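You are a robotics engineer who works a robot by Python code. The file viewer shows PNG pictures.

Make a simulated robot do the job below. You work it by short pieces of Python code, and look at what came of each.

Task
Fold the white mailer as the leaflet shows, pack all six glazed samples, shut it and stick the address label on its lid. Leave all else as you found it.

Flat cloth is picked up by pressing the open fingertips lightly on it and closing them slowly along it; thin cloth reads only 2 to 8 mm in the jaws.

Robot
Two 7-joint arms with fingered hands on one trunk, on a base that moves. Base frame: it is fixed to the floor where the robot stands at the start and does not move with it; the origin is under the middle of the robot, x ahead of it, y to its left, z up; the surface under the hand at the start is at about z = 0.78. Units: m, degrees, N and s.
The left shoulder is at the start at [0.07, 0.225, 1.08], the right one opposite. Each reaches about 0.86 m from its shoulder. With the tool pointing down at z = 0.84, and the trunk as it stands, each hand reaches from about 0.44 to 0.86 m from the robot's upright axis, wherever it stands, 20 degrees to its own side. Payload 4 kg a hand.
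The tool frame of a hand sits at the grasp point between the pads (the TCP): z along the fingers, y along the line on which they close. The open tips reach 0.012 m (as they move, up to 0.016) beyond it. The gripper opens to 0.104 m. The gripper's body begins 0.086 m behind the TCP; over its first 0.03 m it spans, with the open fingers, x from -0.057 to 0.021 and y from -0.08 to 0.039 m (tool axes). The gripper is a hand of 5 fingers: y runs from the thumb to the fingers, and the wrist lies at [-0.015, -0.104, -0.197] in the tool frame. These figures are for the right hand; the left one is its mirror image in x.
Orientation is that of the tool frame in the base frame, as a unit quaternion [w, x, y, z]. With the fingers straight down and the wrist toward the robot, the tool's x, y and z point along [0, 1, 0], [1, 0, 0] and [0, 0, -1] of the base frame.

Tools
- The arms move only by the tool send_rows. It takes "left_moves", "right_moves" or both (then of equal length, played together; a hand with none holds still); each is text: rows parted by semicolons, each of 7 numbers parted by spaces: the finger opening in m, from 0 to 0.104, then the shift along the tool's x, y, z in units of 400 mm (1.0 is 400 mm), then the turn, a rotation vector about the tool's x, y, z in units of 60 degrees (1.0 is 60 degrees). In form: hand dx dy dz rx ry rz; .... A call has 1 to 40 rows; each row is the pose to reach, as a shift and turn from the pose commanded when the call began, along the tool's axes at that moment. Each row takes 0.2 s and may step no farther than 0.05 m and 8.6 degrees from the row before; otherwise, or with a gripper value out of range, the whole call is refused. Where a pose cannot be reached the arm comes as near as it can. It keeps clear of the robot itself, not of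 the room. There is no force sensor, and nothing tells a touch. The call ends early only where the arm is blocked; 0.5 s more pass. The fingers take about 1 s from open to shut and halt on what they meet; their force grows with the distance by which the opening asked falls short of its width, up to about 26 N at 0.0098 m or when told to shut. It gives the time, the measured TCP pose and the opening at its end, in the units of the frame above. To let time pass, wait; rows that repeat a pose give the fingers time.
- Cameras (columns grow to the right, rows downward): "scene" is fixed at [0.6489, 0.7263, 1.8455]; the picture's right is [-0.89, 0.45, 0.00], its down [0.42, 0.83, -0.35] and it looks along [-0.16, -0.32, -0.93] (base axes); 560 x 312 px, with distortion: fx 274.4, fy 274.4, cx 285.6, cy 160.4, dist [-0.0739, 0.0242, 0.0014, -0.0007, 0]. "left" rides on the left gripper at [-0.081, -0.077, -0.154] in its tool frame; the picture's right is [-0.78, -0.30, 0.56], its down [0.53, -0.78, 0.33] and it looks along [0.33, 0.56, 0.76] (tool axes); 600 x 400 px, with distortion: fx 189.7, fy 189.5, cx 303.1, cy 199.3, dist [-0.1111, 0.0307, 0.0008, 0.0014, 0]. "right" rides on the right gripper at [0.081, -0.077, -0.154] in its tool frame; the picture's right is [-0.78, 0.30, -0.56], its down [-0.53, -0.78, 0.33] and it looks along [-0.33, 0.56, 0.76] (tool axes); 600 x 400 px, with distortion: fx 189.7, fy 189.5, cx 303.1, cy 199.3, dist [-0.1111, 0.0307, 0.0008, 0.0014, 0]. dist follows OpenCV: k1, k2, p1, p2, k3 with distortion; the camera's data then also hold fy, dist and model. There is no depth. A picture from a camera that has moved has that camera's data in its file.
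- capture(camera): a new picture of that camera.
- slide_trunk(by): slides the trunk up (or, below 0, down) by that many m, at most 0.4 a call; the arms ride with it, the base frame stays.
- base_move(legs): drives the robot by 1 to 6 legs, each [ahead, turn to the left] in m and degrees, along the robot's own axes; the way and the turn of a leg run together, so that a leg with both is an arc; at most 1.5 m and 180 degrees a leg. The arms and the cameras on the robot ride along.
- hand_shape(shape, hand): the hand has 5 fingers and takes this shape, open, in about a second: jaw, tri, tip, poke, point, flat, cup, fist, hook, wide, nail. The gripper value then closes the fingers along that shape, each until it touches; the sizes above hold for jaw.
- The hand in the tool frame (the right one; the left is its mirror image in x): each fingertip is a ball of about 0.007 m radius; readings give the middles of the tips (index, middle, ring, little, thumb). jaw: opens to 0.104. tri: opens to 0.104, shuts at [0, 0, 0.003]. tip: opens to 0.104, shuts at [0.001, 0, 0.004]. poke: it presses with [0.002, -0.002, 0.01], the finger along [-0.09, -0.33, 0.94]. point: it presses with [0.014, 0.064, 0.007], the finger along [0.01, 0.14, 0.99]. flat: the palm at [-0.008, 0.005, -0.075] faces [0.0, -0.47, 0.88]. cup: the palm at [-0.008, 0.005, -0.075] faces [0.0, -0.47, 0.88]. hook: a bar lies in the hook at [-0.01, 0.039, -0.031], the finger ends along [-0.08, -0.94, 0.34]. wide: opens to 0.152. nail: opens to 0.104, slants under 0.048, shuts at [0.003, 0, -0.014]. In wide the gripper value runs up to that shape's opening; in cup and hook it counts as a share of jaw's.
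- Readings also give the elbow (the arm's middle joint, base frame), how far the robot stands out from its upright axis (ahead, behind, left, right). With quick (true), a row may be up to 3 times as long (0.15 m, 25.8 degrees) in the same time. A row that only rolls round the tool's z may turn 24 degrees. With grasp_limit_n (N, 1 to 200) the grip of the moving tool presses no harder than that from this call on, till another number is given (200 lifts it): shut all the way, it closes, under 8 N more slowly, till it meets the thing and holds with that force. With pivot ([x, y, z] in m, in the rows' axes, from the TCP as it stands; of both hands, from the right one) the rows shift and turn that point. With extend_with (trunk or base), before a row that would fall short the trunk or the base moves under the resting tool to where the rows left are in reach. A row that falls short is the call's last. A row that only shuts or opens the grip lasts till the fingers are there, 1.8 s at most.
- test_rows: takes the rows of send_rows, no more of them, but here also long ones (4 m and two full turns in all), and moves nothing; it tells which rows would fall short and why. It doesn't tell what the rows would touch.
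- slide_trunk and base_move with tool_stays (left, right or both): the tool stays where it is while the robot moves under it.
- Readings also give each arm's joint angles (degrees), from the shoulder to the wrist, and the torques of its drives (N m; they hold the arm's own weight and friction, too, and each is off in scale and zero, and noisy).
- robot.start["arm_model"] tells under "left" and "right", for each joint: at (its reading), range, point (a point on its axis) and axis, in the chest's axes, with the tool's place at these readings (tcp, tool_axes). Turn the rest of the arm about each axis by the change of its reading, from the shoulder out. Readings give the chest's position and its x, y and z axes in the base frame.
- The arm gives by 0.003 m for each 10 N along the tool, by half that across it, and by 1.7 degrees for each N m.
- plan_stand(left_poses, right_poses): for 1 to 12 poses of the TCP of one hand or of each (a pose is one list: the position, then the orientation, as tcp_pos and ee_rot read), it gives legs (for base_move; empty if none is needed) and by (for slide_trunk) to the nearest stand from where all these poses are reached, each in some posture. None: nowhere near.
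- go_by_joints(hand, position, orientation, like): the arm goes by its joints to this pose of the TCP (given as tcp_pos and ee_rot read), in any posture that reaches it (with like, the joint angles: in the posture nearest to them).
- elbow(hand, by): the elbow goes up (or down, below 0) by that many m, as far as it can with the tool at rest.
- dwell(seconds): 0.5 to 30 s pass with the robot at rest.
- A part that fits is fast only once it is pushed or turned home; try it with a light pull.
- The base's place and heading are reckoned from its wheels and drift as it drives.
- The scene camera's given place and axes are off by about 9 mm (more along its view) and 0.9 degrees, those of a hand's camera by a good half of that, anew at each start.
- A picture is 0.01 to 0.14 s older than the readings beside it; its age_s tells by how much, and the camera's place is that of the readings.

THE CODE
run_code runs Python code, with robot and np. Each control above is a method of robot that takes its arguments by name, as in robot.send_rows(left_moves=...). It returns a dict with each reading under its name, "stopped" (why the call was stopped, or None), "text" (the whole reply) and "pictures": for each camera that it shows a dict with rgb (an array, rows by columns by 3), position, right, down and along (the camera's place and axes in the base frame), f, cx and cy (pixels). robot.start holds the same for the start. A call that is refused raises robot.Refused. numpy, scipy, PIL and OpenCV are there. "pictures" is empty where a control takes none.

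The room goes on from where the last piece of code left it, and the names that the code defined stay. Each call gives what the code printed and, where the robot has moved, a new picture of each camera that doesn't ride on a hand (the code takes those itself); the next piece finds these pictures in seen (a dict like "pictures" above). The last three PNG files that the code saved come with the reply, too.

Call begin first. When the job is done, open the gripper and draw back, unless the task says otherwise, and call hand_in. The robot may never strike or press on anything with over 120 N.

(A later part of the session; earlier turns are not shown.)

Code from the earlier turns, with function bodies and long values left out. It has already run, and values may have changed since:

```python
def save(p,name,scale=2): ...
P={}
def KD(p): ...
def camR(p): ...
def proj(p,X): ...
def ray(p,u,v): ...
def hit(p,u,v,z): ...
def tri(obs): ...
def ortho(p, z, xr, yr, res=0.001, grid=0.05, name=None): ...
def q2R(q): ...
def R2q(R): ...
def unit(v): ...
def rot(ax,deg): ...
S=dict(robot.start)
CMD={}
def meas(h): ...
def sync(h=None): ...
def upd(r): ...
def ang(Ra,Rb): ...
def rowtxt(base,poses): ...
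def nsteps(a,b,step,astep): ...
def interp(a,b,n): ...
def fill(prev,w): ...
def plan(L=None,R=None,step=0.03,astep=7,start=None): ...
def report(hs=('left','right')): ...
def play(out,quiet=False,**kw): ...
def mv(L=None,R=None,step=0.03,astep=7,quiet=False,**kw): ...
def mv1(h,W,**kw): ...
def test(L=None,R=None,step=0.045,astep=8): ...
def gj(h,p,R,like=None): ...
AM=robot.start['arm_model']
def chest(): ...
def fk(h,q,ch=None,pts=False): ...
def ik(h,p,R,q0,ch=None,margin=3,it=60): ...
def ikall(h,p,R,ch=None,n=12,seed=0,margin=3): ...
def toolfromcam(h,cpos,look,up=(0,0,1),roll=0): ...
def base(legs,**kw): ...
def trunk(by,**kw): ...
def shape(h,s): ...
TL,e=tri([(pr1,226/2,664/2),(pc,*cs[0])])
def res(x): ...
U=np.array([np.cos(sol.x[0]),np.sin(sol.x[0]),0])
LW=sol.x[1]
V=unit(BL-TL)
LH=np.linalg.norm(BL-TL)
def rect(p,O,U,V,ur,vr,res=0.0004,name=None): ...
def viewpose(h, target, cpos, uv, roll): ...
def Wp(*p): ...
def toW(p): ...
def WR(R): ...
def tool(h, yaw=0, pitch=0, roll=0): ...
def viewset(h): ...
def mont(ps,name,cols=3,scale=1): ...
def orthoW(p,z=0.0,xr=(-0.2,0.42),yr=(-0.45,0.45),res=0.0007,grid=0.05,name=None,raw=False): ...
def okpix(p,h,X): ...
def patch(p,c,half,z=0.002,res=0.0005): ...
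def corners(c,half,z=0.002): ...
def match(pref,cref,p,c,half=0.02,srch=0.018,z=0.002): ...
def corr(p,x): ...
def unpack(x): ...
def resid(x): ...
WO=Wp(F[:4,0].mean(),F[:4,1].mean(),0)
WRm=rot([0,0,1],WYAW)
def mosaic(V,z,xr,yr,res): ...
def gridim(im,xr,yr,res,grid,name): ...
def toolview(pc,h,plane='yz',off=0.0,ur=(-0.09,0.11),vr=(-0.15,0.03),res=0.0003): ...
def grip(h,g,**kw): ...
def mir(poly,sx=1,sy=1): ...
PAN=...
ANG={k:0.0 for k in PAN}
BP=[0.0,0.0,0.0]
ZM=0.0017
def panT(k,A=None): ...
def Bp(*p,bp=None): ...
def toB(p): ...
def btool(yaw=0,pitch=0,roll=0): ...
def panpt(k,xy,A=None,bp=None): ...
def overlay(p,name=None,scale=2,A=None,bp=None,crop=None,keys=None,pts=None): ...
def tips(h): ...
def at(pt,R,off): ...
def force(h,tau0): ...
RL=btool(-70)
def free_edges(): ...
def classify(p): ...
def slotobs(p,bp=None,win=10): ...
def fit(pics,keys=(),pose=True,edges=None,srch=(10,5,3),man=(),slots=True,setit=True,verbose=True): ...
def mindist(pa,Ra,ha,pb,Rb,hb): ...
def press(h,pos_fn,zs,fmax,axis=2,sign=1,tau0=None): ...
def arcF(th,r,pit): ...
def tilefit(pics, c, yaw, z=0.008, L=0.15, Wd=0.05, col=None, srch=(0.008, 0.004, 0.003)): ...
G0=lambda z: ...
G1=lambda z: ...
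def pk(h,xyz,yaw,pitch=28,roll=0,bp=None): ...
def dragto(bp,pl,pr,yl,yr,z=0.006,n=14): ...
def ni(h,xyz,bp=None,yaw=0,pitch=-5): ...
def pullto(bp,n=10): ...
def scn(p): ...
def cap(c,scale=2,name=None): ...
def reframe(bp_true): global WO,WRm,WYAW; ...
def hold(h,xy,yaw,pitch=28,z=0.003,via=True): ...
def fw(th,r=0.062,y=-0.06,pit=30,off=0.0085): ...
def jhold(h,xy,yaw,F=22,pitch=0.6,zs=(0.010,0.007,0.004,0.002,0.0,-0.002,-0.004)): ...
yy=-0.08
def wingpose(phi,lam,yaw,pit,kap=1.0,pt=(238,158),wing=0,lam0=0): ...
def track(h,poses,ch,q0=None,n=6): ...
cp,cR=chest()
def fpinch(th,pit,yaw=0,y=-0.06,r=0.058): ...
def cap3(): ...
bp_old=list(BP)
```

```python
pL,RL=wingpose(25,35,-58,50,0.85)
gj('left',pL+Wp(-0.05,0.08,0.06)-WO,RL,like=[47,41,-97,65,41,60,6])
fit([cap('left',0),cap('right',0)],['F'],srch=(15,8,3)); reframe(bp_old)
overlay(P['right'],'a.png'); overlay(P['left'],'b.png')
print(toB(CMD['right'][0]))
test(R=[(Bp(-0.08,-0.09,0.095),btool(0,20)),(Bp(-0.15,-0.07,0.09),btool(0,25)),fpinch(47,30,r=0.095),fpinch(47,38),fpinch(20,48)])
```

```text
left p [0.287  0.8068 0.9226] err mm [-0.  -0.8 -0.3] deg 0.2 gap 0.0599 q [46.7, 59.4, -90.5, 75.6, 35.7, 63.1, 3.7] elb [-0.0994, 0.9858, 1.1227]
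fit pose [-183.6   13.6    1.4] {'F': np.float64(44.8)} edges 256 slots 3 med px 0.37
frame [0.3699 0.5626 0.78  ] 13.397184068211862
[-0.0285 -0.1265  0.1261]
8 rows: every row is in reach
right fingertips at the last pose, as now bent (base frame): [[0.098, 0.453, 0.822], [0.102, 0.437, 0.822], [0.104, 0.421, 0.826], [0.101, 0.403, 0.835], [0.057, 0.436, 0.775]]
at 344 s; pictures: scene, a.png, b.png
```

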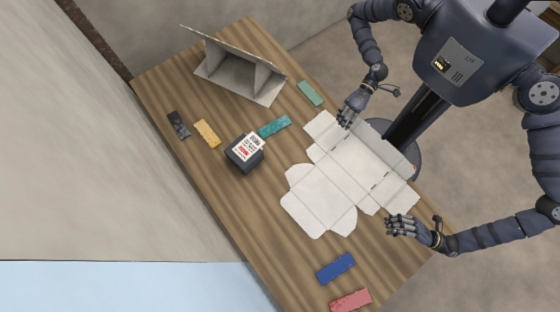

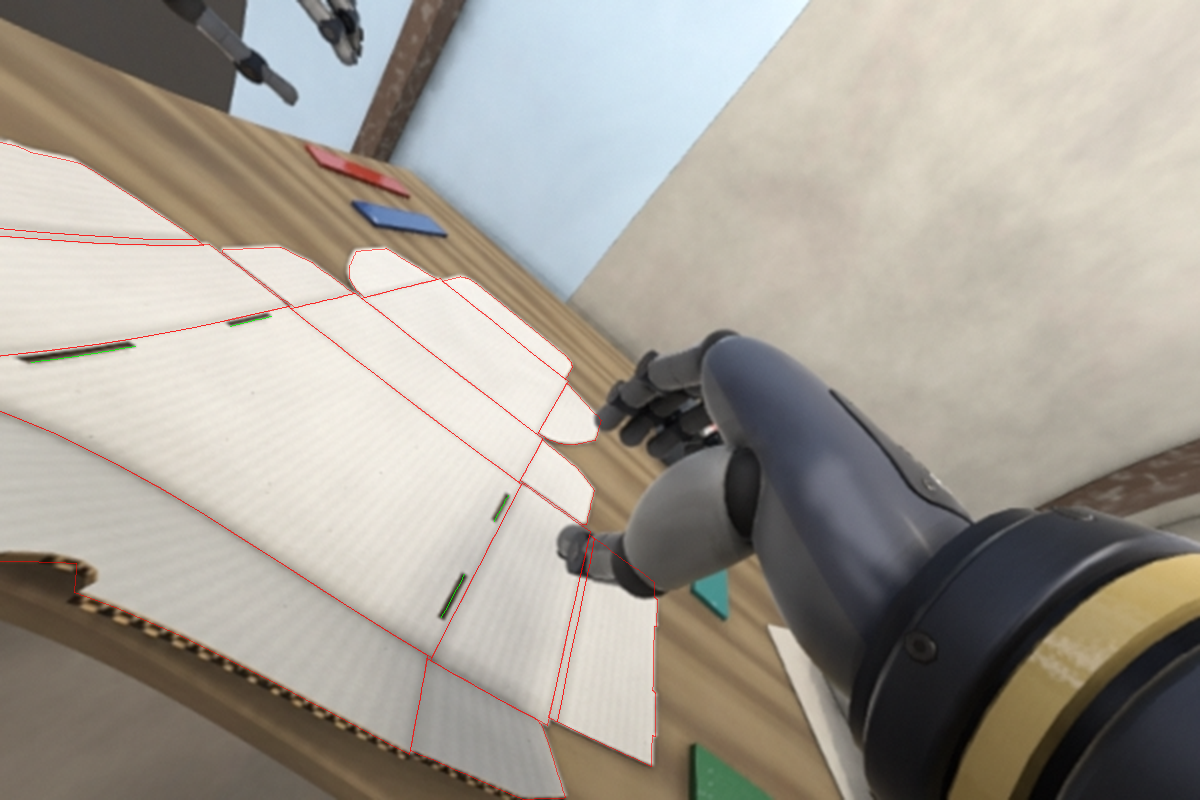

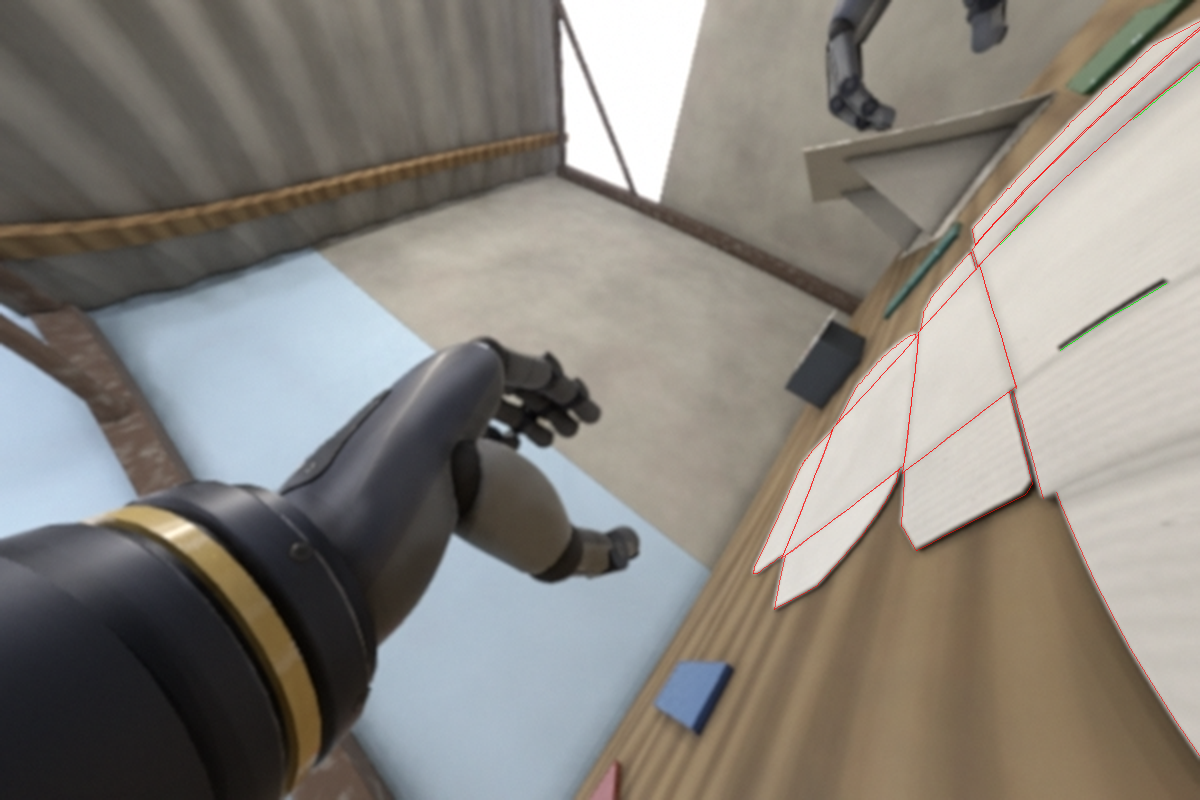

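```python
from matplotlib.path import Path as MPath
def _lerp(g,gs,vals): return np.array([np.interp(g,gs,[v[i] for v in vals]) for i in range(len(vals[0]))])
def handsph(h,shp,g):
    out=[]
    def chain(name,pts,rs,n=3):
        for i in range(len(pts)-1):
            for t in np.linspace(0,1,n,endpoint=False): out.append((name+str(i),np.array(pts[i])*(1-t)+np.array(pts[i+1])*t,rs[i]*(1-t)+rs[i+1]*t))
        out.append((name+'tip',np.array(pts[-1],float),rs[-1]))
    X=[0.007,-0.011,-0.028,-0.044]; mcp=[(0.034,-0.079),(0.034,-0.080),(0.030,-0.083),(0.022,-0.088)]
    curl=[None,[(0.030,-0.031),(0.003,-0.031),(-0.004,-0.047)],[(0.026,-0.036),(0.000,-0.038),(-0.007,-0.055)],[(0.017,-0.046),(-0.003,-0.048),(-0.008,-0.062)]]
    gs=[0,0.03,0.104]
    jf=[_lerp(g,gs,[(0.029,-0.031),(0.043,-0.034),(0.058,-0.042)]),_lerp(g,gs,[(0.017,-0.005),(0.031,-0.007),(0.062,-0.012)]),np.array([0.007+g/2,0.004])]
    jt=[_lerp(g,gs,[(-0.025,-0.047),(-0.039,-0.05),(-0.043,-0.053)]),_lerp(g,gs,[(-0.014,-0.015),(-0.03,-0.016),(-0.055,-0.017)]),np.array([-0.007-g/2,0.0025])]
    if shp=='nail':
        g2=[0,0.044,0.06,0.104]
        jf=[_lerp(g,g2,[(0.040,-0.033),(0.059,-0.042),(0.057,-0.040),jf[0]]),_lerp(g,g2,[(0.022,-0.014),(0.047,-0.019),(0.048,-0.015),jf[1]]),_lerp(g,g2,[(0.006,-0.013),(0.0285,-0.014),(0.037,-0.005),(0.058,0.002)])]
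        jt=[_lerp(g,g2,[(-0.035,-0.053),(-0.046,-0.056),(-0.046,-0.055),jt[0]]),_lerp(g,g2,[(-0.030,-0.020),(-0.052,-0.022),(-0.052,-0.020),jt[1]]),_lerp(g,g2,[(-0.0075,-0.015),(-0.0295,-0.015),(-0.0375,-0.006),(-0.06,0.002)])]
    if shp=='poke': jf=[(0.014,-0.035),(0.007,-0.012),(0.001,0.003)]; jt=[(-0.044,-0.053),(-0.02,-0.025),(-0.002,-0.04)]
    if shp=='point': jf=[(0.058,-0.038),(0.063,-0.012),(0.063,0.0)]; jt=[(-0.015,-0.047),(0.017,-0.022),(0.031,-0.026)]
    for i in range(4):
        x=X[i]
        if i==0 or shp=='jaw':
            pts=[mcp[i]]+[(a[0]-(0.004 if i==3 else 0),a[1]-(0,0,0.004,0.018)[i]) for a in jf]
            xs=[x]*4 if (i or shp=='jaw') else [x,0.005,0.003,0.001] if shp!='point' else [x,0.011,0.013,0.014]
        else: pts=[mcp[i]]+curl[i]; xs=[x,x,x+0.001,x+0.003]
        chain('imrl'[i],[(xx,a[0],a[1]) for xx,a in zip(xs,pts)],[0.010,0.008,0.007,0.007])
    tx={'poke':[0.008,0.012,0.012,0.007],'point':[0.008,0.015,0.018,0.018]}.get(shp,[0.006,0.004,0.002,0.0])
    chain('t',[(xx,a[0],a[1]) for xx,a in zip(tx,[(-0.027,-0.095)]+jt)],[0.016,0.012,0.0085,0.007])
    for x in (0.006,-0.016,-0.04):
        for t in np.linspace(0.15,1,5): out.append(('palm',np.array([x*(1-0.3*t)-0.004*t,0.034-0.085*t,-0.081-0.045*t]),0.015))
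    out+=[('flange',np.array([-0.015,-0.066,-0.146]),0.032),('flange',np.array([-0.015,-0.085,-0.171]),0.032),('wrist',np.array([-0.015,-0.104,-0.197]),0.04),('cam',np.array([0.085,-0.083,-0.164]),0.02),('cam',np.array([0.05,-0.085,-0.168]),0.008)]
    N_=[o[0] for o in out]; C_=np.array([o[1] for o in out]); r=np.array([o[2] for o in out])
    if h=='left': C_=C_*[-1,1,1]
    return N_,C_,r
def polydist(L,poly):
    poly=np.array(poly,float)/1000; ins=MPath(poly).contains_points(L[:,:2]); d=np.full(len(L),9.)
    for a,b in zip(poly,np.roll(poly,-1,0)):
        t=np.clip((L[:,:2]-a)@(b-a)/((b-a)@(b-a)),0,1); d=np.minimum(d,np.linalg.norm(L[:,:2]-a-t[:,None]*(b-a),axis=1))
    return np.hypot(np.where(ins,0,d),L[:,2])
LEAF=toW(np.array([TL+U*u+V*v for u in np.linspace(0,LW,22) for v in np.linspace(0,LH,16)]))
DISP=np.array([(x,y,z) for x in np.linspace(0.08,0.225,9) for y in np.linspace(-0.38,-0.255,8) for z in (0.035,0.072)])
def clear(h,pose,shp,g,A=None,other=None,thr=0.012,ignore=()):
    N_,C_,r=handsph(h,shp,g); Xw=pose[0]+C_@pose[1].T; Xb=toB(Xw)-[0,0,ZM]; W3=toW(Xw); res=[]
    def add(nm,d):
        m=np.array([not any(n.startswith(i) for i in ignore) for n in N_]); i=np.argmin(np.where(m,d,9))
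        if d[i]<thr: res.append('%s-%s %.0f'%(N_[i],nm,d[i]*1000))
    for k in PAN:
        R,t=panT(k,A); add(k,polydist((Xb-t)@R,PAN[k][3])-r-0.001)
    add('table',np.hypot(np.maximum(0,-0.299+0.048*W3[:,1]-W3[:,0]),np.maximum(W3[:,2],0))-r)
    add('wall',0.42+0.048*W3[:,1]-W3[:,0]-r-0.01)
    add('leaf',np.linalg.norm(W3[:,None]-LEAF[None],axis=2).min(1)-r-0.02)
    add('disp',np.linalg.norm(W3[:,None]-DISP[None],axis=2).min(1)-r)
    if other is not None:
        oh='left' if h=='right' else 'right'; N2,C2,r2=handsph(oh,other[1],other[2]); X2=other[0][0]+C2@other[0][1].T
        add('other',(np.linalg.norm(Xw[:,None]-X2[None],axis=2)-r2[None]).min(1)-r)
    return res
def AA(**kw): A=dict(ANG); A.update(kw); return A
for yaw,pit,kap in [(-58,50,0.85),(-75,45,0.8),(-80,40,0.75),(-88,45,0.8)]:
    print(yaw,pit,kap)
    poses=[]
    for ph in [15,25,45,70,95,115,135]:
        lam=ph+min(22,ph*0.6); ps_=wingpose(ph,lam,yaw,pit,kap); poses.append(ps_)
        print('  ',ph,clear('left',ps_,'jaw',0.012,AA(B=ph,lid=lam-ph),thr=0.025,ignore=('ttip','itip','mtip','rtip','i2','m2','r2','t2','l2','ltip')))
    b=track('left',poses,None); print(None if b is None else (b[0],b[1][[0,-1]].round().tolist()))
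```

```text
Traceback (most recent call last):
  File "code57", line 2, in <module>
    from matplotlib.path import Path as MPath
ModuleNotFoundError: No module named 'matplotlib'
at 344 s; pictures: none, as the robot has not moved
```

```python
def _lerp(g,gs,vals): return np.array([np.interp(g,gs,[v[i] for v in vals]) for i in range(len(vals[0]))])
def handsph(h,shp,g):
    out=[]
    def chain(name,pts,rs,n=3):
        for i in range(len(pts)-1):
            for t in np.linspace(0,1,n,endpoint=False): out.append((name+str(i),np.array(pts[i])*(1-t)+np.array(pts[i+1])*t,rs[i]*(1-t)+rs[i+1]*t))
        out.append((name+'tip',np.array(pts[-1],float),rs[-1]))
    X=[0.007,-0.011,-0.028,-0.044]; mcp=[(0.034,-0.079),(0.034,-0.080),(0.030,-0.083),(0.022,-0.088)]
    curl=[None,[(0.030,-0.031),(0.003,-0.031),(-0.004,-0.047)],[(0.026,-0.036),(0.000,-0.038),(-0.007,-0.055)],[(0.017,-0.046),(-0.003,-0.048),(-0.008,-0.062)]]
    gs=[0,0.03,0.104]
    jf=[_lerp(g,gs,[(0.029,-0.031),(0.043,-0.034),(0.058,-0.042)]),_lerp(g,gs,[(0.017,-0.005),(0.031,-0.007),(0.062,-0.012)]),np.array([0.007+g/2,0.004])]
    jt=[_lerp(g,gs,[(-0.025,-0.047),(-0.039,-0.05),(-0.043,-0.053)]),_lerp(g,gs,[(-0.014,-0.015),(-0.03,-0.016),(-0.055,-0.017)]),np.array([-0.007-g/2,0.0025])]
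    if shp=='nail':
        g2=[0,0.044,0.06,0.104]
        jf=[_lerp(g,g2,[(0.040,-0.033),(0.059,-0.042),(0.057,-0.040),jf[0]]),_lerp(g,g2,[(0.022,-0.014),(0.047,-0.019),(0.048,-0.015),jf[1]]),_lerp(g,g2,[(0.006,-0.013),(0.0285,-0.014),(0.037,-0.005),(0.058,0.002)])]
        jt=[_lerp(g,g2,[(-0.035,-0.053),(-0.046,-0.056),(-0.046,-0.055),jt[0]]),_lerp(g,g2,[(-0.030,-0.020),(-0.052,-0.022),(-0.052,-0.020),jt[1]]),_lerp(g,g2,[(-0.0075,-0.015),(-0.0295,-0.015),(-0.0375,-0.006),(-0.06,0.002)])]
    if shp=='poke': jf=[(0.014,-0.035),(0.007,-0.012),(0.001,0.003)]; jt=[(-0.044,-0.053),(-0.02,-0.025),(-0.002,-0.04)]
    if shp=='point': jf=[(0.058,-0.038),(0.063,-0.012),(0.063,0.0)]; jt=[(-0.015,-0.047),(0.017,-0.022),(0.031,-0.026)]
    for i in range(4):
        x=X[i]
        if i==0 or shp=='jaw':
            pts=[mcp[i]]+[(a[0]-(0.004 if i==3 else 0),a[1]-(0,0,0.004,0.018)[i]) for a in jf]
            xs=[x]*4 if (i or shp=='jaw') else [x,0.005,0.003,0.001] if shp!='point' else [x,0.011,0.013,0.014]
        else: pts=[mcp[i]]+curl[i]; xs=[x,x,x+0.001,x+0.003]
        chain('imrl'[i],[(xx,a[0],a[1]) for xx,a in zip(xs,pts)],[0.010,0.008,0.007,0.007])
    tx={'poke':[0.008,0.012,0.012,0.007],'point':[0.008,0.015,0.018,0.018]}.get(shp,[0.006,0.004,0.002,0.0])
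    chain('t',[(xx,a[0],a[1]) for xx,a in zip(tx,[(-0.027,-0.095)]+jt)],[0.016,0.012,0.0085,0.007])
    for x in (0.006,-0.016,-0.04):
        for t in np.linspace(0.15,1,5): out.append(('palm',np.array([x*(1-0.3*t)-0.004*t,0.034-0.085*t,-0.081-0.045*t]),0.015))
    out+=[('flange',np.array([-0.015,-0.066,-0.146]),0.032),('flange',np.array([-0.015,-0.085,-0.171]),0.032),('wrist',np.array([-0.015,-0.104,-0.197]),0.04),('cam',np.array([0.085,-0.083,-0.164]),0.02),('cam',np.array([0.05,-0.085,-0.168]),0.008)]
    N_=[o[0] for o in out]; C_=np.array([o[1] for o in out]); r=np.array([o[2] for o in out])
    if h=='left': C_=C_*[-1,1,1]
    return N_,C_,r
def polydist(L,poly):
    poly=np.array(poly,float)/1000; ins=np.zeros(len(L),bool); d=np.full(len(L),9.)
    for a,b in zip(poly,np.roll(poly,-1,0)):
        t=np.clip((L[:,:2]-a)@(b-a)/((b-a)@(b-a)),0,1); d=np.minimum(d,np.linalg.norm(L[:,:2]-a-t[:,None]*(b-a),axis=1))
        if a[1]!=b[1]: ins^=((a[1]>L[:,1])!=(b[1]>L[:,1]))&(L[:,0]<(b[0]-a[0])*(L[:,1]-a[1])/(b[1]-a[1])+a[0])
    return np.hypot(np.where(ins,0,d),L[:,2])
LEAF=toW(np.array([TL+U*u+V*v for u in np.linspace(0,LW,22) for v in np.linspace(0,LH,16)]))
DISP=np.array([(x,y,z) for x in np.linspace(0.08,0.225,9) for y in np.linspace(-0.38,-0.255,8) for z in (0.035,0.072)])
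def clear(h,pose,shp,g,A=None,other=None,thr=0.012,ignore=()):
    N_,C_,r=handsph(h,shp,g); Xw=pose[0]+C_@pose[1].T; Xb=toB(Xw)-[0,0,ZM]; W3=toW(Xw); res=[]
    m=np.array([not any(n.startswith(i) for i in ignore) for n in N_])
    def add(nm,d):
        d=np.where(m,d,9); i=np.argmin(d)
        if d[i]<thr: res.append('%s-%s %.0f'%(N_[i],nm,d[i]*1000))
    for k in PAN:
        R,t=panT(k,A); add(k,polydist((Xb-t)@R,PAN[k][3])-r-0.001)
    add('table',np.hypot(np.maximum(0,-0.299+0.048*W3[:,1]-W3[:,0]),np.maximum(W3[:,2],0))-r)
    add('wall',0.42+0.048*W3[:,1]-W3[:,0]-r-0.01)
    add('leaf',np.linalg.norm(W3[:,None]-LEAF[None],axis=2).min(1)-r-0.02)
    add('disp',np.linalg.norm(W3[:,None]-DISP[None],axis=2).min(1)-r)
    if other is not None:
        oh='left' if h=='right' else 'right'; N2,C2,r2=handsph(oh,other[1],other[2]); X2=other[0][0]+C2@other[0][1].T
        add('other',(np.linalg.norm(Xw[:,None]-X2[None],axis=2)-r2[None]).min(1)-r)
    return res
def AA(**kw): A=dict(ANG); A.update(kw); return A
TIPS=('ttip','itip','mtip','rtip','i2','m2','r2','t2','l2','ltip')
for yaw,pit,kap in [(-58,50,0.85),(-75,45,0.8),(-80,40,0.75),(-88,45,0.8)]:
    print(yaw,pit,kap)
    poses=[]
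    for ph in [15,25,45,70,95,115,135]:
        lam=ph+min(22,ph*0.6); ps_=wingpose(ph,lam,yaw,pit,kap); poses.append(ps_)
        print('  ',ph,clear('left',ps_,'jaw',0.012,AA(B=ph,lid=lam-ph),thr=0.025,ignore=TIPS))
    b=track('left',poses,None); print(None if b is None else (b[0],b[1][[0,-1]].round().tolist()))
```

```text
-58 50 0.85
   15 ['t1-WL 1', 'cam-IL 15', 'cam-table 17']
   25 ['t1-WL 1', 'cam-IL 8', 'cam-table 10']
   45 ['t1-WL 1', 'cam-IL -6', 'cam-table -3']
   70 ['t1-WL 1', 'cam-IL -19', 'cam-table -16']
   95 ['t1-WL 2', 'cam-IL -1', 'cam-table -20']
   115 ['t1-WL 2', 'cam-IL 11', 'wrist-table -24']
   135 ['i0-FL -10', 't1-WL 3', 'palm-OL 0', 'palm-SL 2', 'flange-IL -14', 'wrist-table -40']
((7, np.float64(11.824900820985505)), [[47.0, 36.0, -93.0, 49.0, 36.0, 62.0, 13.0], [26.0, 40.0, -81.0, 58.0, -7.0, 103.0, -99.0]])
-75 45 0.8
   15 ['t1-WL 6']
   25 ['t1-WL 6']
   45 ['t1-WL 6']
   70 ['t1-WL 6']
   95 ['t1-WL 7', 'cam-IL 13', 'cam-table 3']
   115 ['t1-WL 7', 'cam-IL 7', 'cam-table -20']
   135 ['i0-FL -6', 'r1-WL 4', 'palm-IL 15', 'wrist-table -23']
((7, np.float64(35.57079973706034)), [[56.0, 33.0, -100.0, 40.0, 20.0, 67.0, 28.0], [21.0, 53.0, -82.0, 78.0, 3.0, 79.0, -98.0]])
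-80 40 0.75
   15 ['t1-WL 7']
   25 ['t1-WL 7']
   45 ['t1-WL 7']
   70 ['t1-WL 8']
   95 ['r1-WL 5', 'cam-table 23']
   115 ['r1-WL 1', 'cam-IL 11', 'cam-table -17']
   135 ['palm-FL -8', 'r1-WL -2', 'cam-table -20']
((7, np.float64(40.072309134441184)), [[60.0, 34.0, -104.0, 42.0, 15.0, 64.0, 33.0], [17.0, 57.0, -81.0, 86.0, 10.0, 71.0, -97.0]])
-88 45 0.8
   15 ['t1-WL 7']
   25 ['t1-WL 7']
   45 ['t1-WL 7']
   70 ['t1-WL 7']
   95 ['t1-WL 7']
   115 ['r1-WL 7', 'cam-table 4']
   135 ['i0-FL -7', 'r1-WL 4', 'cam-table -20']
None
at 344 s; pictures: none, as the robot has not moved
```

```python
def panT(k,A=None):
    A=A or ANG; par,hp,d,_=PAN[k]
    if par is None:
        c=np.array([-0.0765,0,0]); Ri=rot([0,-1,0],A['base']); return Ri,c-Ri@c
    R0,t0=panT(par,A); c=np.array([hp[0],hp[1],0])/1000; Ri=rot(np.cross([d[0],d[1],0],[0,0,1]),A[k])
    return R0@Ri,R0@(c-Ri@c)+t0
ANG['F']=46
pL,RL=wingpose(20,30,-80,42,0.72)
mv(L=[(pL+WRm@np.array([-0.01,0.075,0.0]),RL,0.05)])
mv(R=[(Bp(-0.08,-0.09,0.10),btool(0,20)),(Bp(-0.155,-0.07,0.095),btool(0,25)),fpinch(46,32,r=0.095),fpinch(46,38)],step=0.02)
grip('right',0.0,grasp_limit_n=6); upd(robot.dwell(seconds=0.6)); print(S['right_finger_gap'],S['right_fingertips'])
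mv(R=[fpinch(38,41),fpinch(30,44),fpinch(24,47)],step=0.005)
ANG['base']=12; ANG['F']=36
fit(cap3(),['F','base','B'],srch=(25,12,6,3)); overlay(P['left'],'a.png'); overlay(P['right'],'b.png')
```

```text
left p [0.3347 0.8132 0.8499] err mm [ 0.3 -0.3 -0.6] deg 0.2 gap 0.0499 q [58.5, 39.7, -102.5, 39.4, 14.5, 74.6, 29.8] elb [0.0055, 0.9275, 1.1058]
right p [0.0902 0.4441 0.8214] err mm [ 0.6 -1.6 -2. ] deg 0.2 gap 0.0495 q [-25.7, 29.5, -60.6, 118.5, -86.9, -62.0, 91.8] elb [-0.1638, 0.0803, 0.9793]
0.0 [[0.006, 0.0059, 0.0037], [-0.0107, 0.0063, 0.0016], [-0.0277, 0.0055, 0.0011], [-0.0434, 0.0026, -0.0118], [-0.0002, -0.0091, 0.0039]]
right p [0.0767 0.4424 0.8059] err mm [-0.6 -0.1  0.6] deg 0.4 gap 0.0 q [-24.5, 29.2, -64.1, 108.1, -102.0, -67.1, 106.6] elb [-0.1603, 0.0822, 0.9765]
fit pose [-178.3   14.5    1.2] {'F': np.float64(42.6), 'base': np.float64(7.2), 'B': np.float64(-2.6)} edges 241 slots 0 med px 0.57
at 352 s; pictures: scene, a.png, b.png
```

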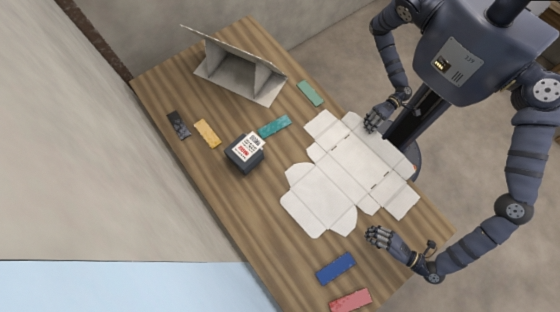

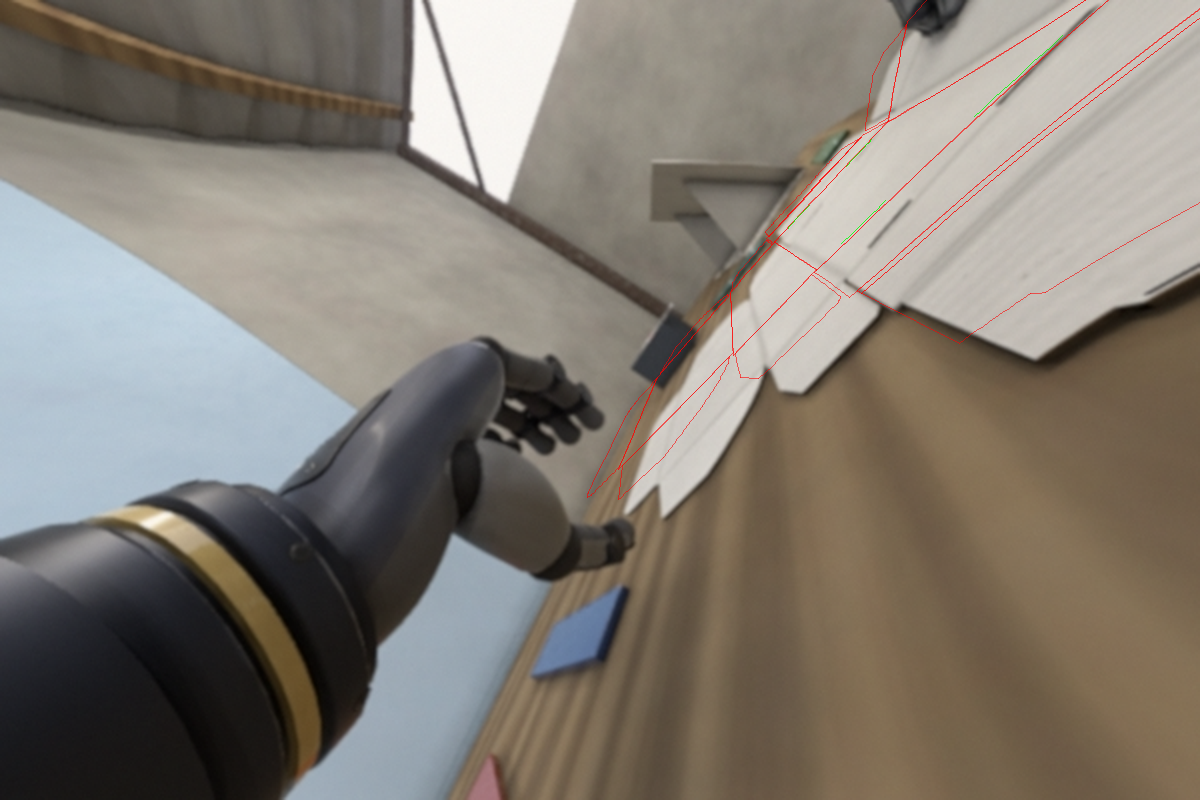

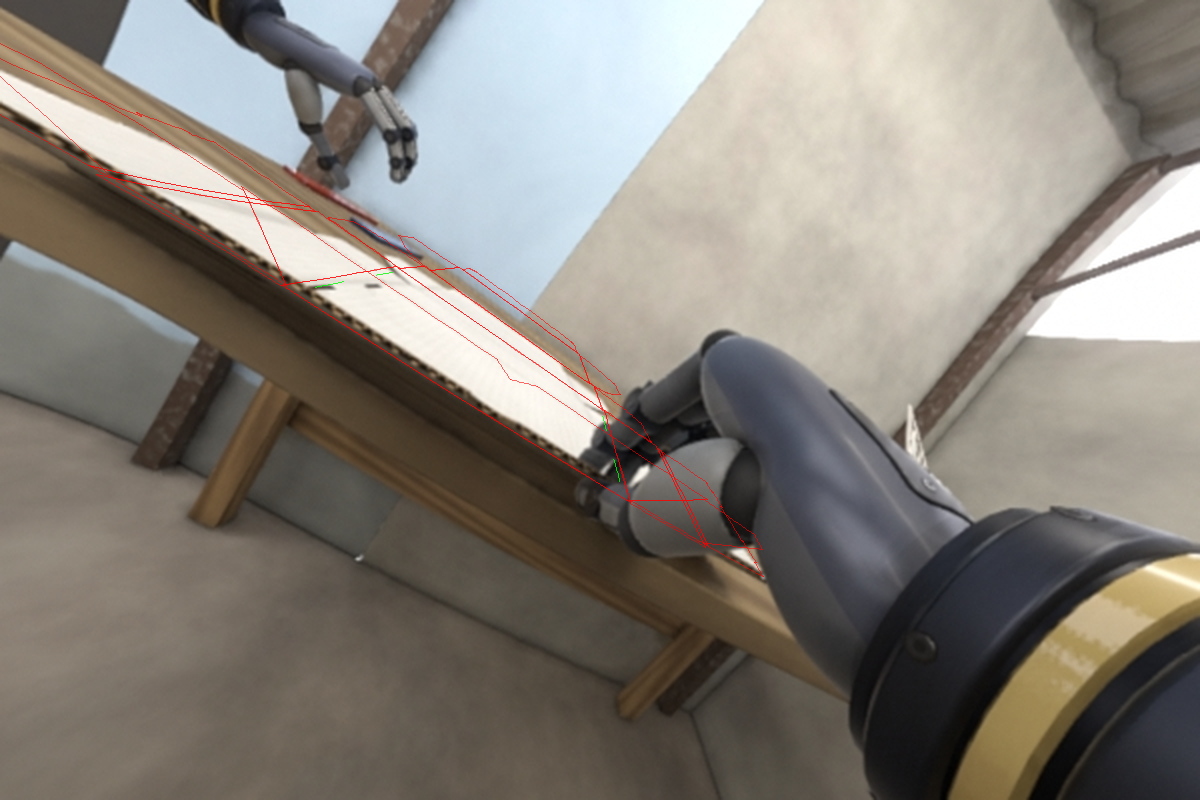

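```python
ANG.update(base=1,B=-1,F=25); BP[:]=[-0.1845,0.014,1.4]
fit([P['left'],P['right'],P['scene']],['F','base','B'],srch=(8,5,3))
mv(R=[fpinch(15,50),fpinch(7,53)],step=0.005)
ANG.update(base=ANG['base']+8,B=-5,F=ANG['F']-8)
fit(cap3(),['F','base','B'],srch=(15,8,5,3)); overlay(P['left'],'a.png'); overlay(P['right'],'b.png')
```

```text
fit pose [-186.3   14.6    1.1] {'F': np.float64(26.9), 'base': np.float64(0.7), 'B': np.float64(-1.0)} edges 371 slots 2 med px 0.26
right p [0.0703 0.4403 0.7907] err mm [-0.3 -1.7  1.9] deg 0.7 gap 0.0 q [-22.5, 27.0, -66.1, 98.6, -110.2, -72.9, 115.5] elb [-0.1582, 0.0943, 0.9664]
fit pose [-183.3   14.5    1.2] {'F': np.float64(10.8), 'base': np.float64(4.4), 'B': np.float64(-2.8)} edges 283 slots 2 med px 0.47
at 353 s; pictures: scene, a.png, b.png
```

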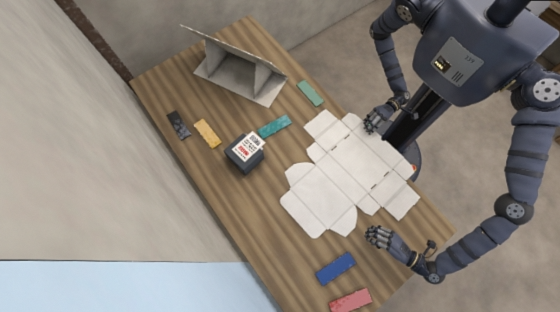

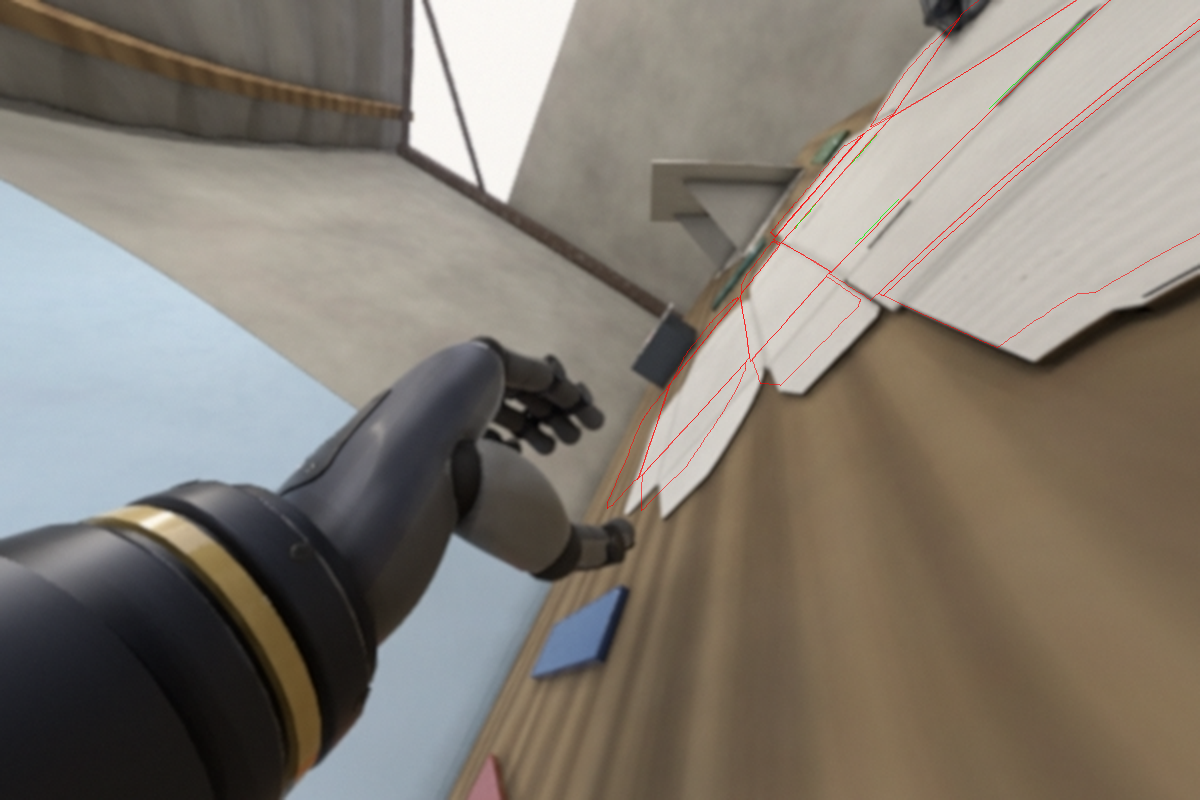

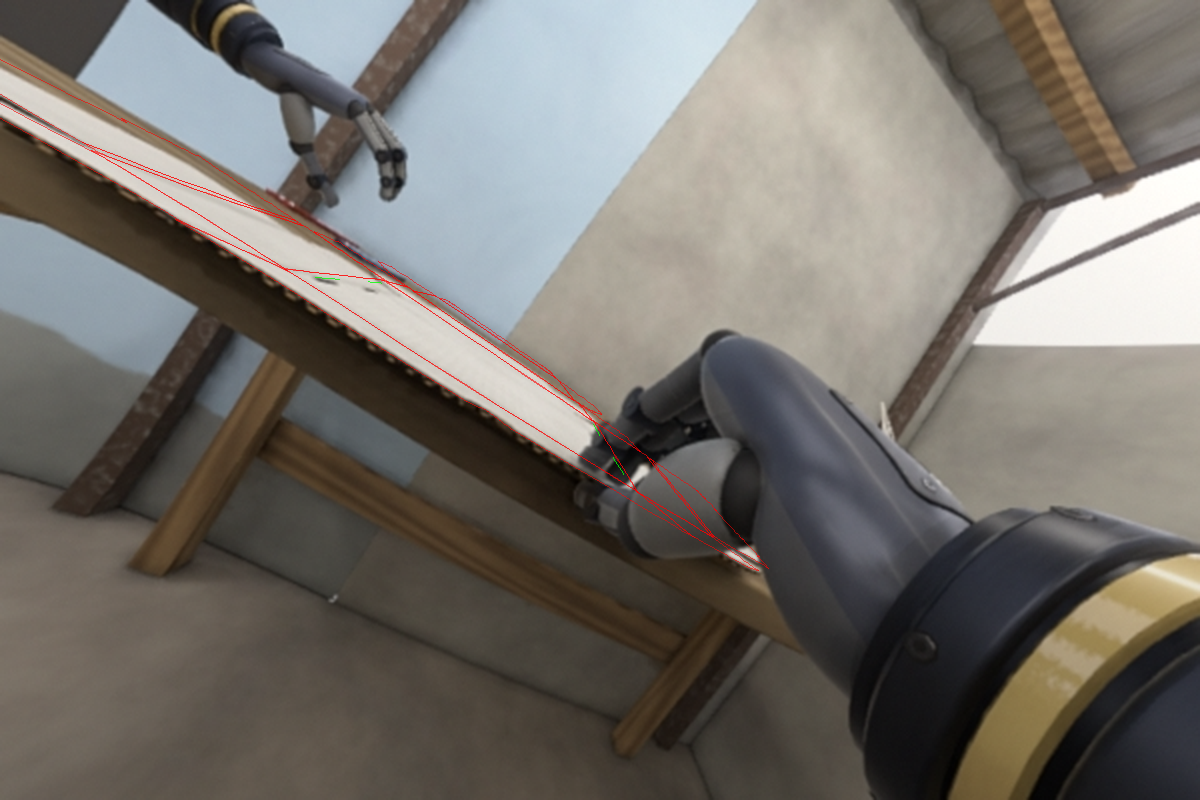

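```python
ANG.update(base=0,B=0,F=8); BP[:]=[-0.186,0.0146,1.2]
tau_a=np.array(S['right_joint torques'])
mv(R=[(fpinch(20,45,r=0.066)[0],fpinch(20,45)[1],0.0)],step=0.006,quiet=True)
mv(R=[(None,None,0.05)],quiet=True,grasp_limit_n=200)
mv(R=[fpinch(25,40,r=0.11),(Bp(-0.16,-0.07,0.095),btool(0,25))],step=0.015)
ANG['F']=30
fit(cap3(),['F'],srch=(25,12,6,3)); overlay(P['left'],'a.png'); overlay(P['right'],'b.png')
```

```text
right p [0.0496 0.4239 0.8725] err mm [ 1.2 -1.8 -2.5] deg 0.4 gap 0.0484 q [-33.3, 31.8, -60.3, 137.5, -71.6, -66.5, 70.7] elb [-0.1934, 0.061, 1.0025]
fit pose [-194.4   13.1    0.5] {'F': np.float64(20.2)} edges 391 slots 4 med px 0.23
at 358 s; pictures: scene, a.png, b.png
```

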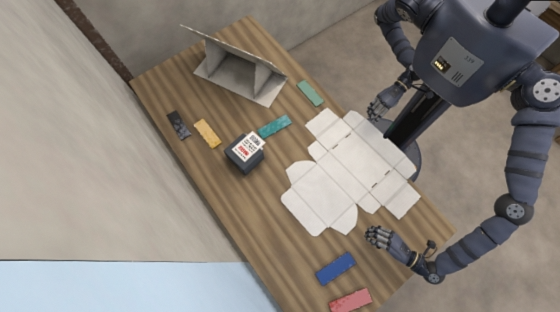

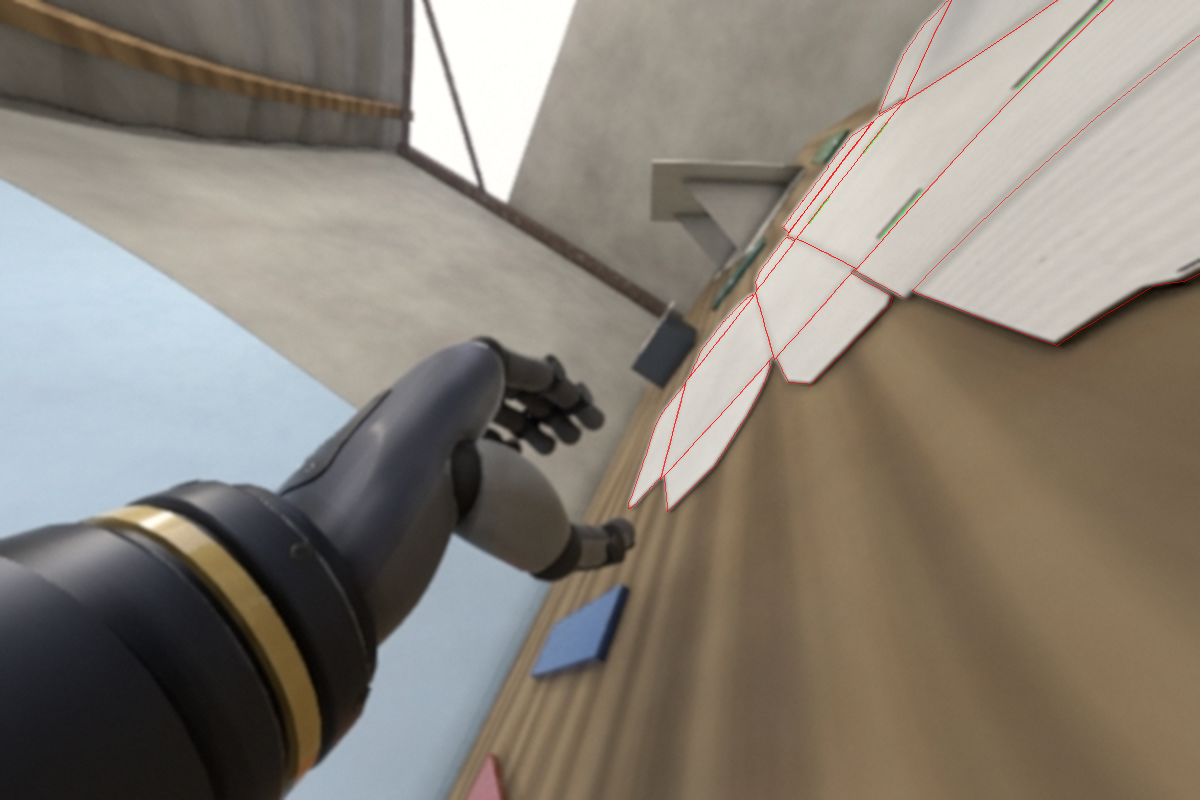

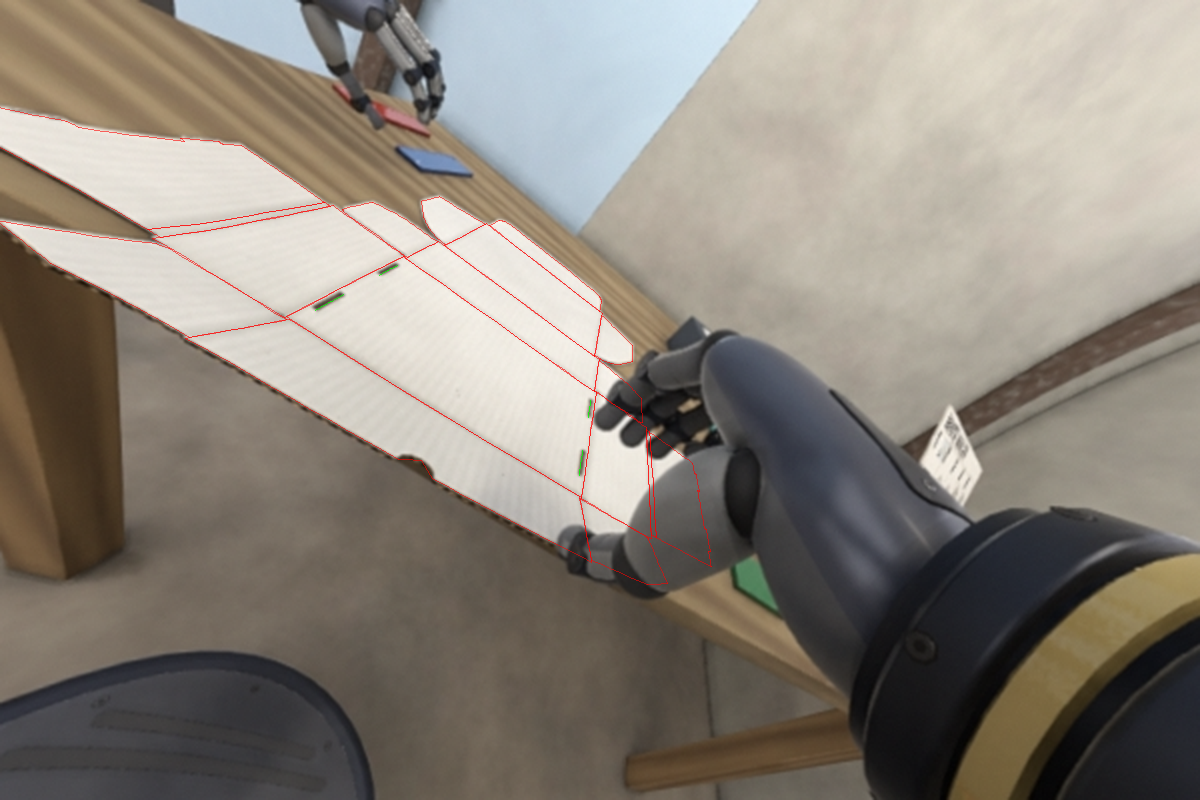

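```python
def fp2(y,r,pit,psi,dx=0,dz=0,roll=0,th=None):
    th=ANG['F'] if th is None else th
    c,s=np.cos(np.radians(th)),np.sin(np.radians(th)); Rb=WRm@rot([0,0,1],BP[2])
    R=rot(Rb@np.array([s,0,c]),psi)@btool(0,pit); R=rot(Rb@np.array([1,0,0.]),roll)@R
    return (Bp(-0.0765-r*c+dx,y,ZM+r*s+dz),R)
for psi in [0,25]:
    W_=[fp2(0.08,0.11,45,psi,dz=0.03),fp2(0.08,0.10,50,psi),fp2(0.08,0.056,50,psi),fp2(0.08,0.056,45,psi,0.01,0.05,7),fp2(0.08,0.056,40,psi,0.025,0.10,14)]
    test(R=W_)
```

```text
10 rows: every row is in reach
right fingertips at the last pose, as now bent (base frame): [[0.083, 0.591, 0.919], [0.087, 0.575, 0.915], [0.089, 0.558, 0.913], [0.087, 0.54, 0.92], [0.033, 0.582, 0.877]]
10 rows: every row is in reach
right fingertips at the last pose, as now bent (base frame): [[0.077, 0.596, 0.922], [0.087, 0.584, 0.916], [0.096, 0.57, 0.912], [0.1, 0.552, 0.916], [0.036, 0.577, 0.876]]
at 358 s; pictures: scene
```

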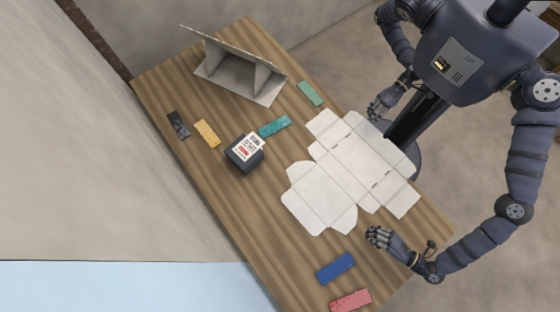

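```python
ANG['z']=0.0; ANG['roll']=0.0
def panT(k,A=None):
    A=A or ANG; par,hp,d,_=PAN[k]
    if par is None:
        c=np.array([-0.0765,0,0]); Ri=rot([1,0,0],A['roll'])@rot([0,-1,0],A['base']); return Ri,c-Ri@c+[0,0,A['z']/1000]
    R0,t0=panT(par,A); c=np.array([hp[0],hp[1],0])/1000; Ri=rot(np.cross([d[0],d[1],0],[0,0,1]),A[k])
    return R0@Ri,R0@(c-Ri@c)+t0
BP0=list(BP); psi=20
mv(R=[fp2(0.08,0.11,45,psi,dz=0.04),fp2(0.08,0.105,50,psi),fp2(0.08,0.056,50,psi)],step=0.02)
grip('right',0.0,grasp_limit_n=20); upd(robot.dwell(seconds=0.6)); print(S['right_finger_gap'],S['right_fingertips'])
PIN=[fp2(0.08,0.056,50,psi),fp2(0.08,0.056,45,psi,0.008,0.05,7),fp2(0.08,0.056,40,psi,0.02,0.10,14)]
mv(R=PIN[1:],step=0.01)
cap3(); save(P['left'],'a.png'); save(P['right'],'b.png')
```

```text
right p [0.032  0.5754 0.7999] err mm [-1.2 -1.6 -1.1] deg 0.3 gap 0.0484 q [-15.2, 18.9, -74.6, 96.7, -107.5, -57.6, 113.7] elb [-0.136, 0.1473, 0.9404]
0.0002 [[0.0065, 0.0071, 0.0041], [-0.0129, 0.0075, 0.0035], [-0.0271, 0.0066, 0.0002], [-0.0415, 0.0034, -0.0119], [-0.0001, -0.0067, 0.0021]]
right p [0.0531 0.5803 0.901 ] err mm [ 0.4 -1.5  0. ] deg 0.2 gap 0.0002 q [-18.4, 22.5, -69.2, 121.6, -86.2, -46.9, 97.8] elb [-0.1477, 0.1205, 0.9508]
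at 367 s; pictures: scene, a.png, b.png
```

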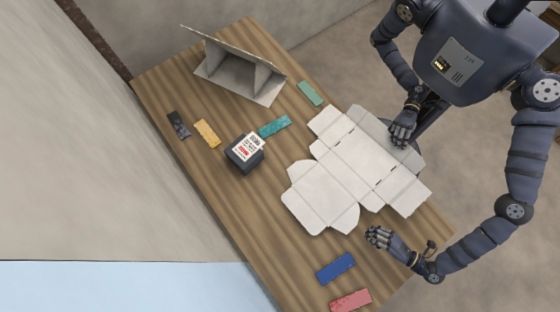

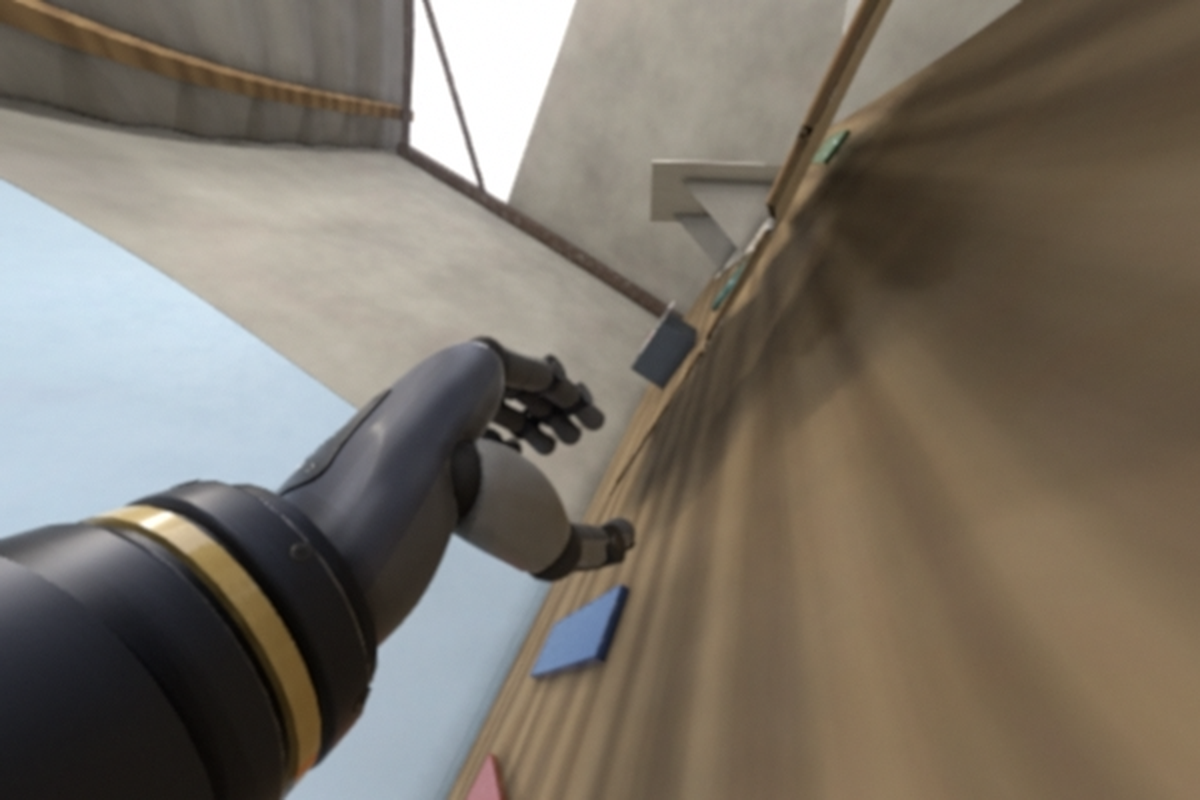

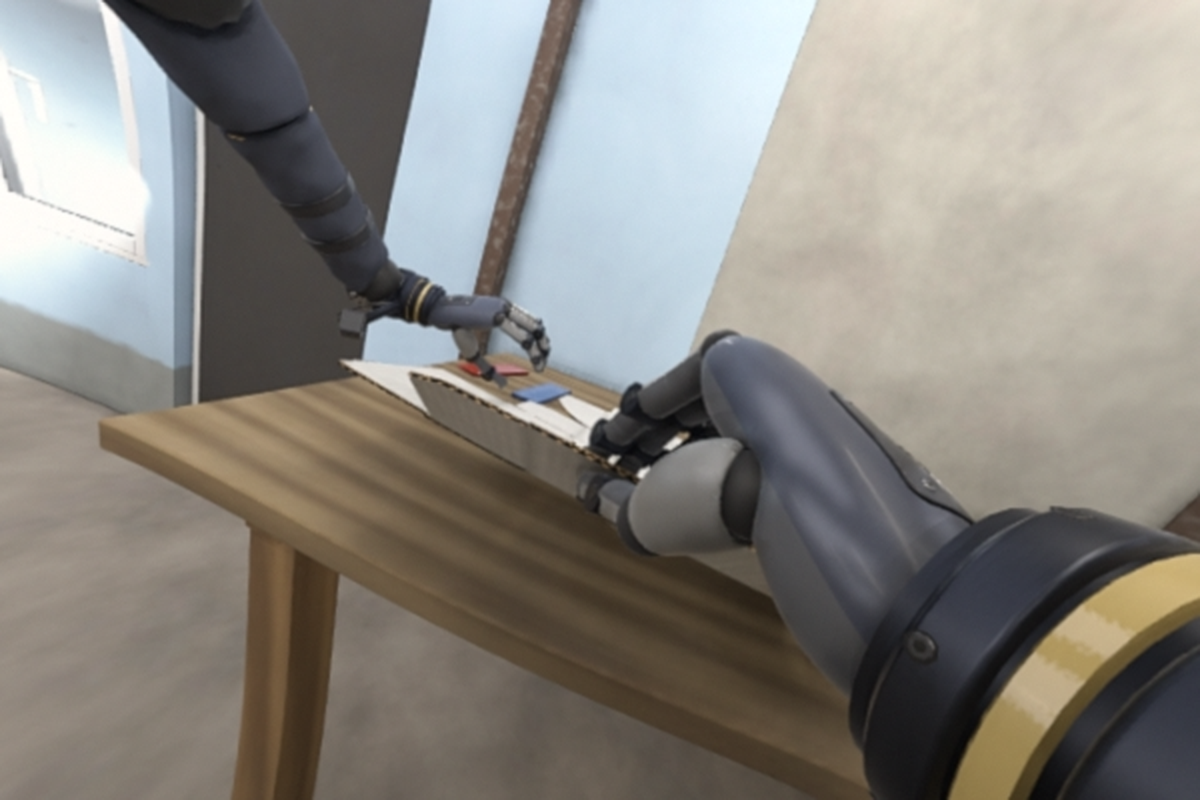

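```python
ANG.update(z=65,roll=10,base=-11,F=30,B=2,lid=2)
fit([P['scene'],P['right']],['z','roll','base','F','B'],srch=(25,15,8,5))
overlay(P['scene'],'a.png',5,crop=(270,90,450,250)); overlay(P['left'],'b.png',4,crop=(270,80,440,290))
print(toB(panpt('WL',[(182,153),(218,175.5),(272,175.5)])))
```

```text
fit pose [-181.9   10.8   -1.7] {'z': np.float64(94.2), 'roll': np.float64(8.8), 'base': np.float64(-21.2), 'F': np.float64(4.2), 'B': np.float64(14.6)} edges 206 slots 0 med px 0.36
[[0.1711 0.1614 0.0538]
 [0.2069 0.184  0.0545]
 [0.2608 0.1847 0.0502]]
at 367 s; pictures: a.png, b.png
```

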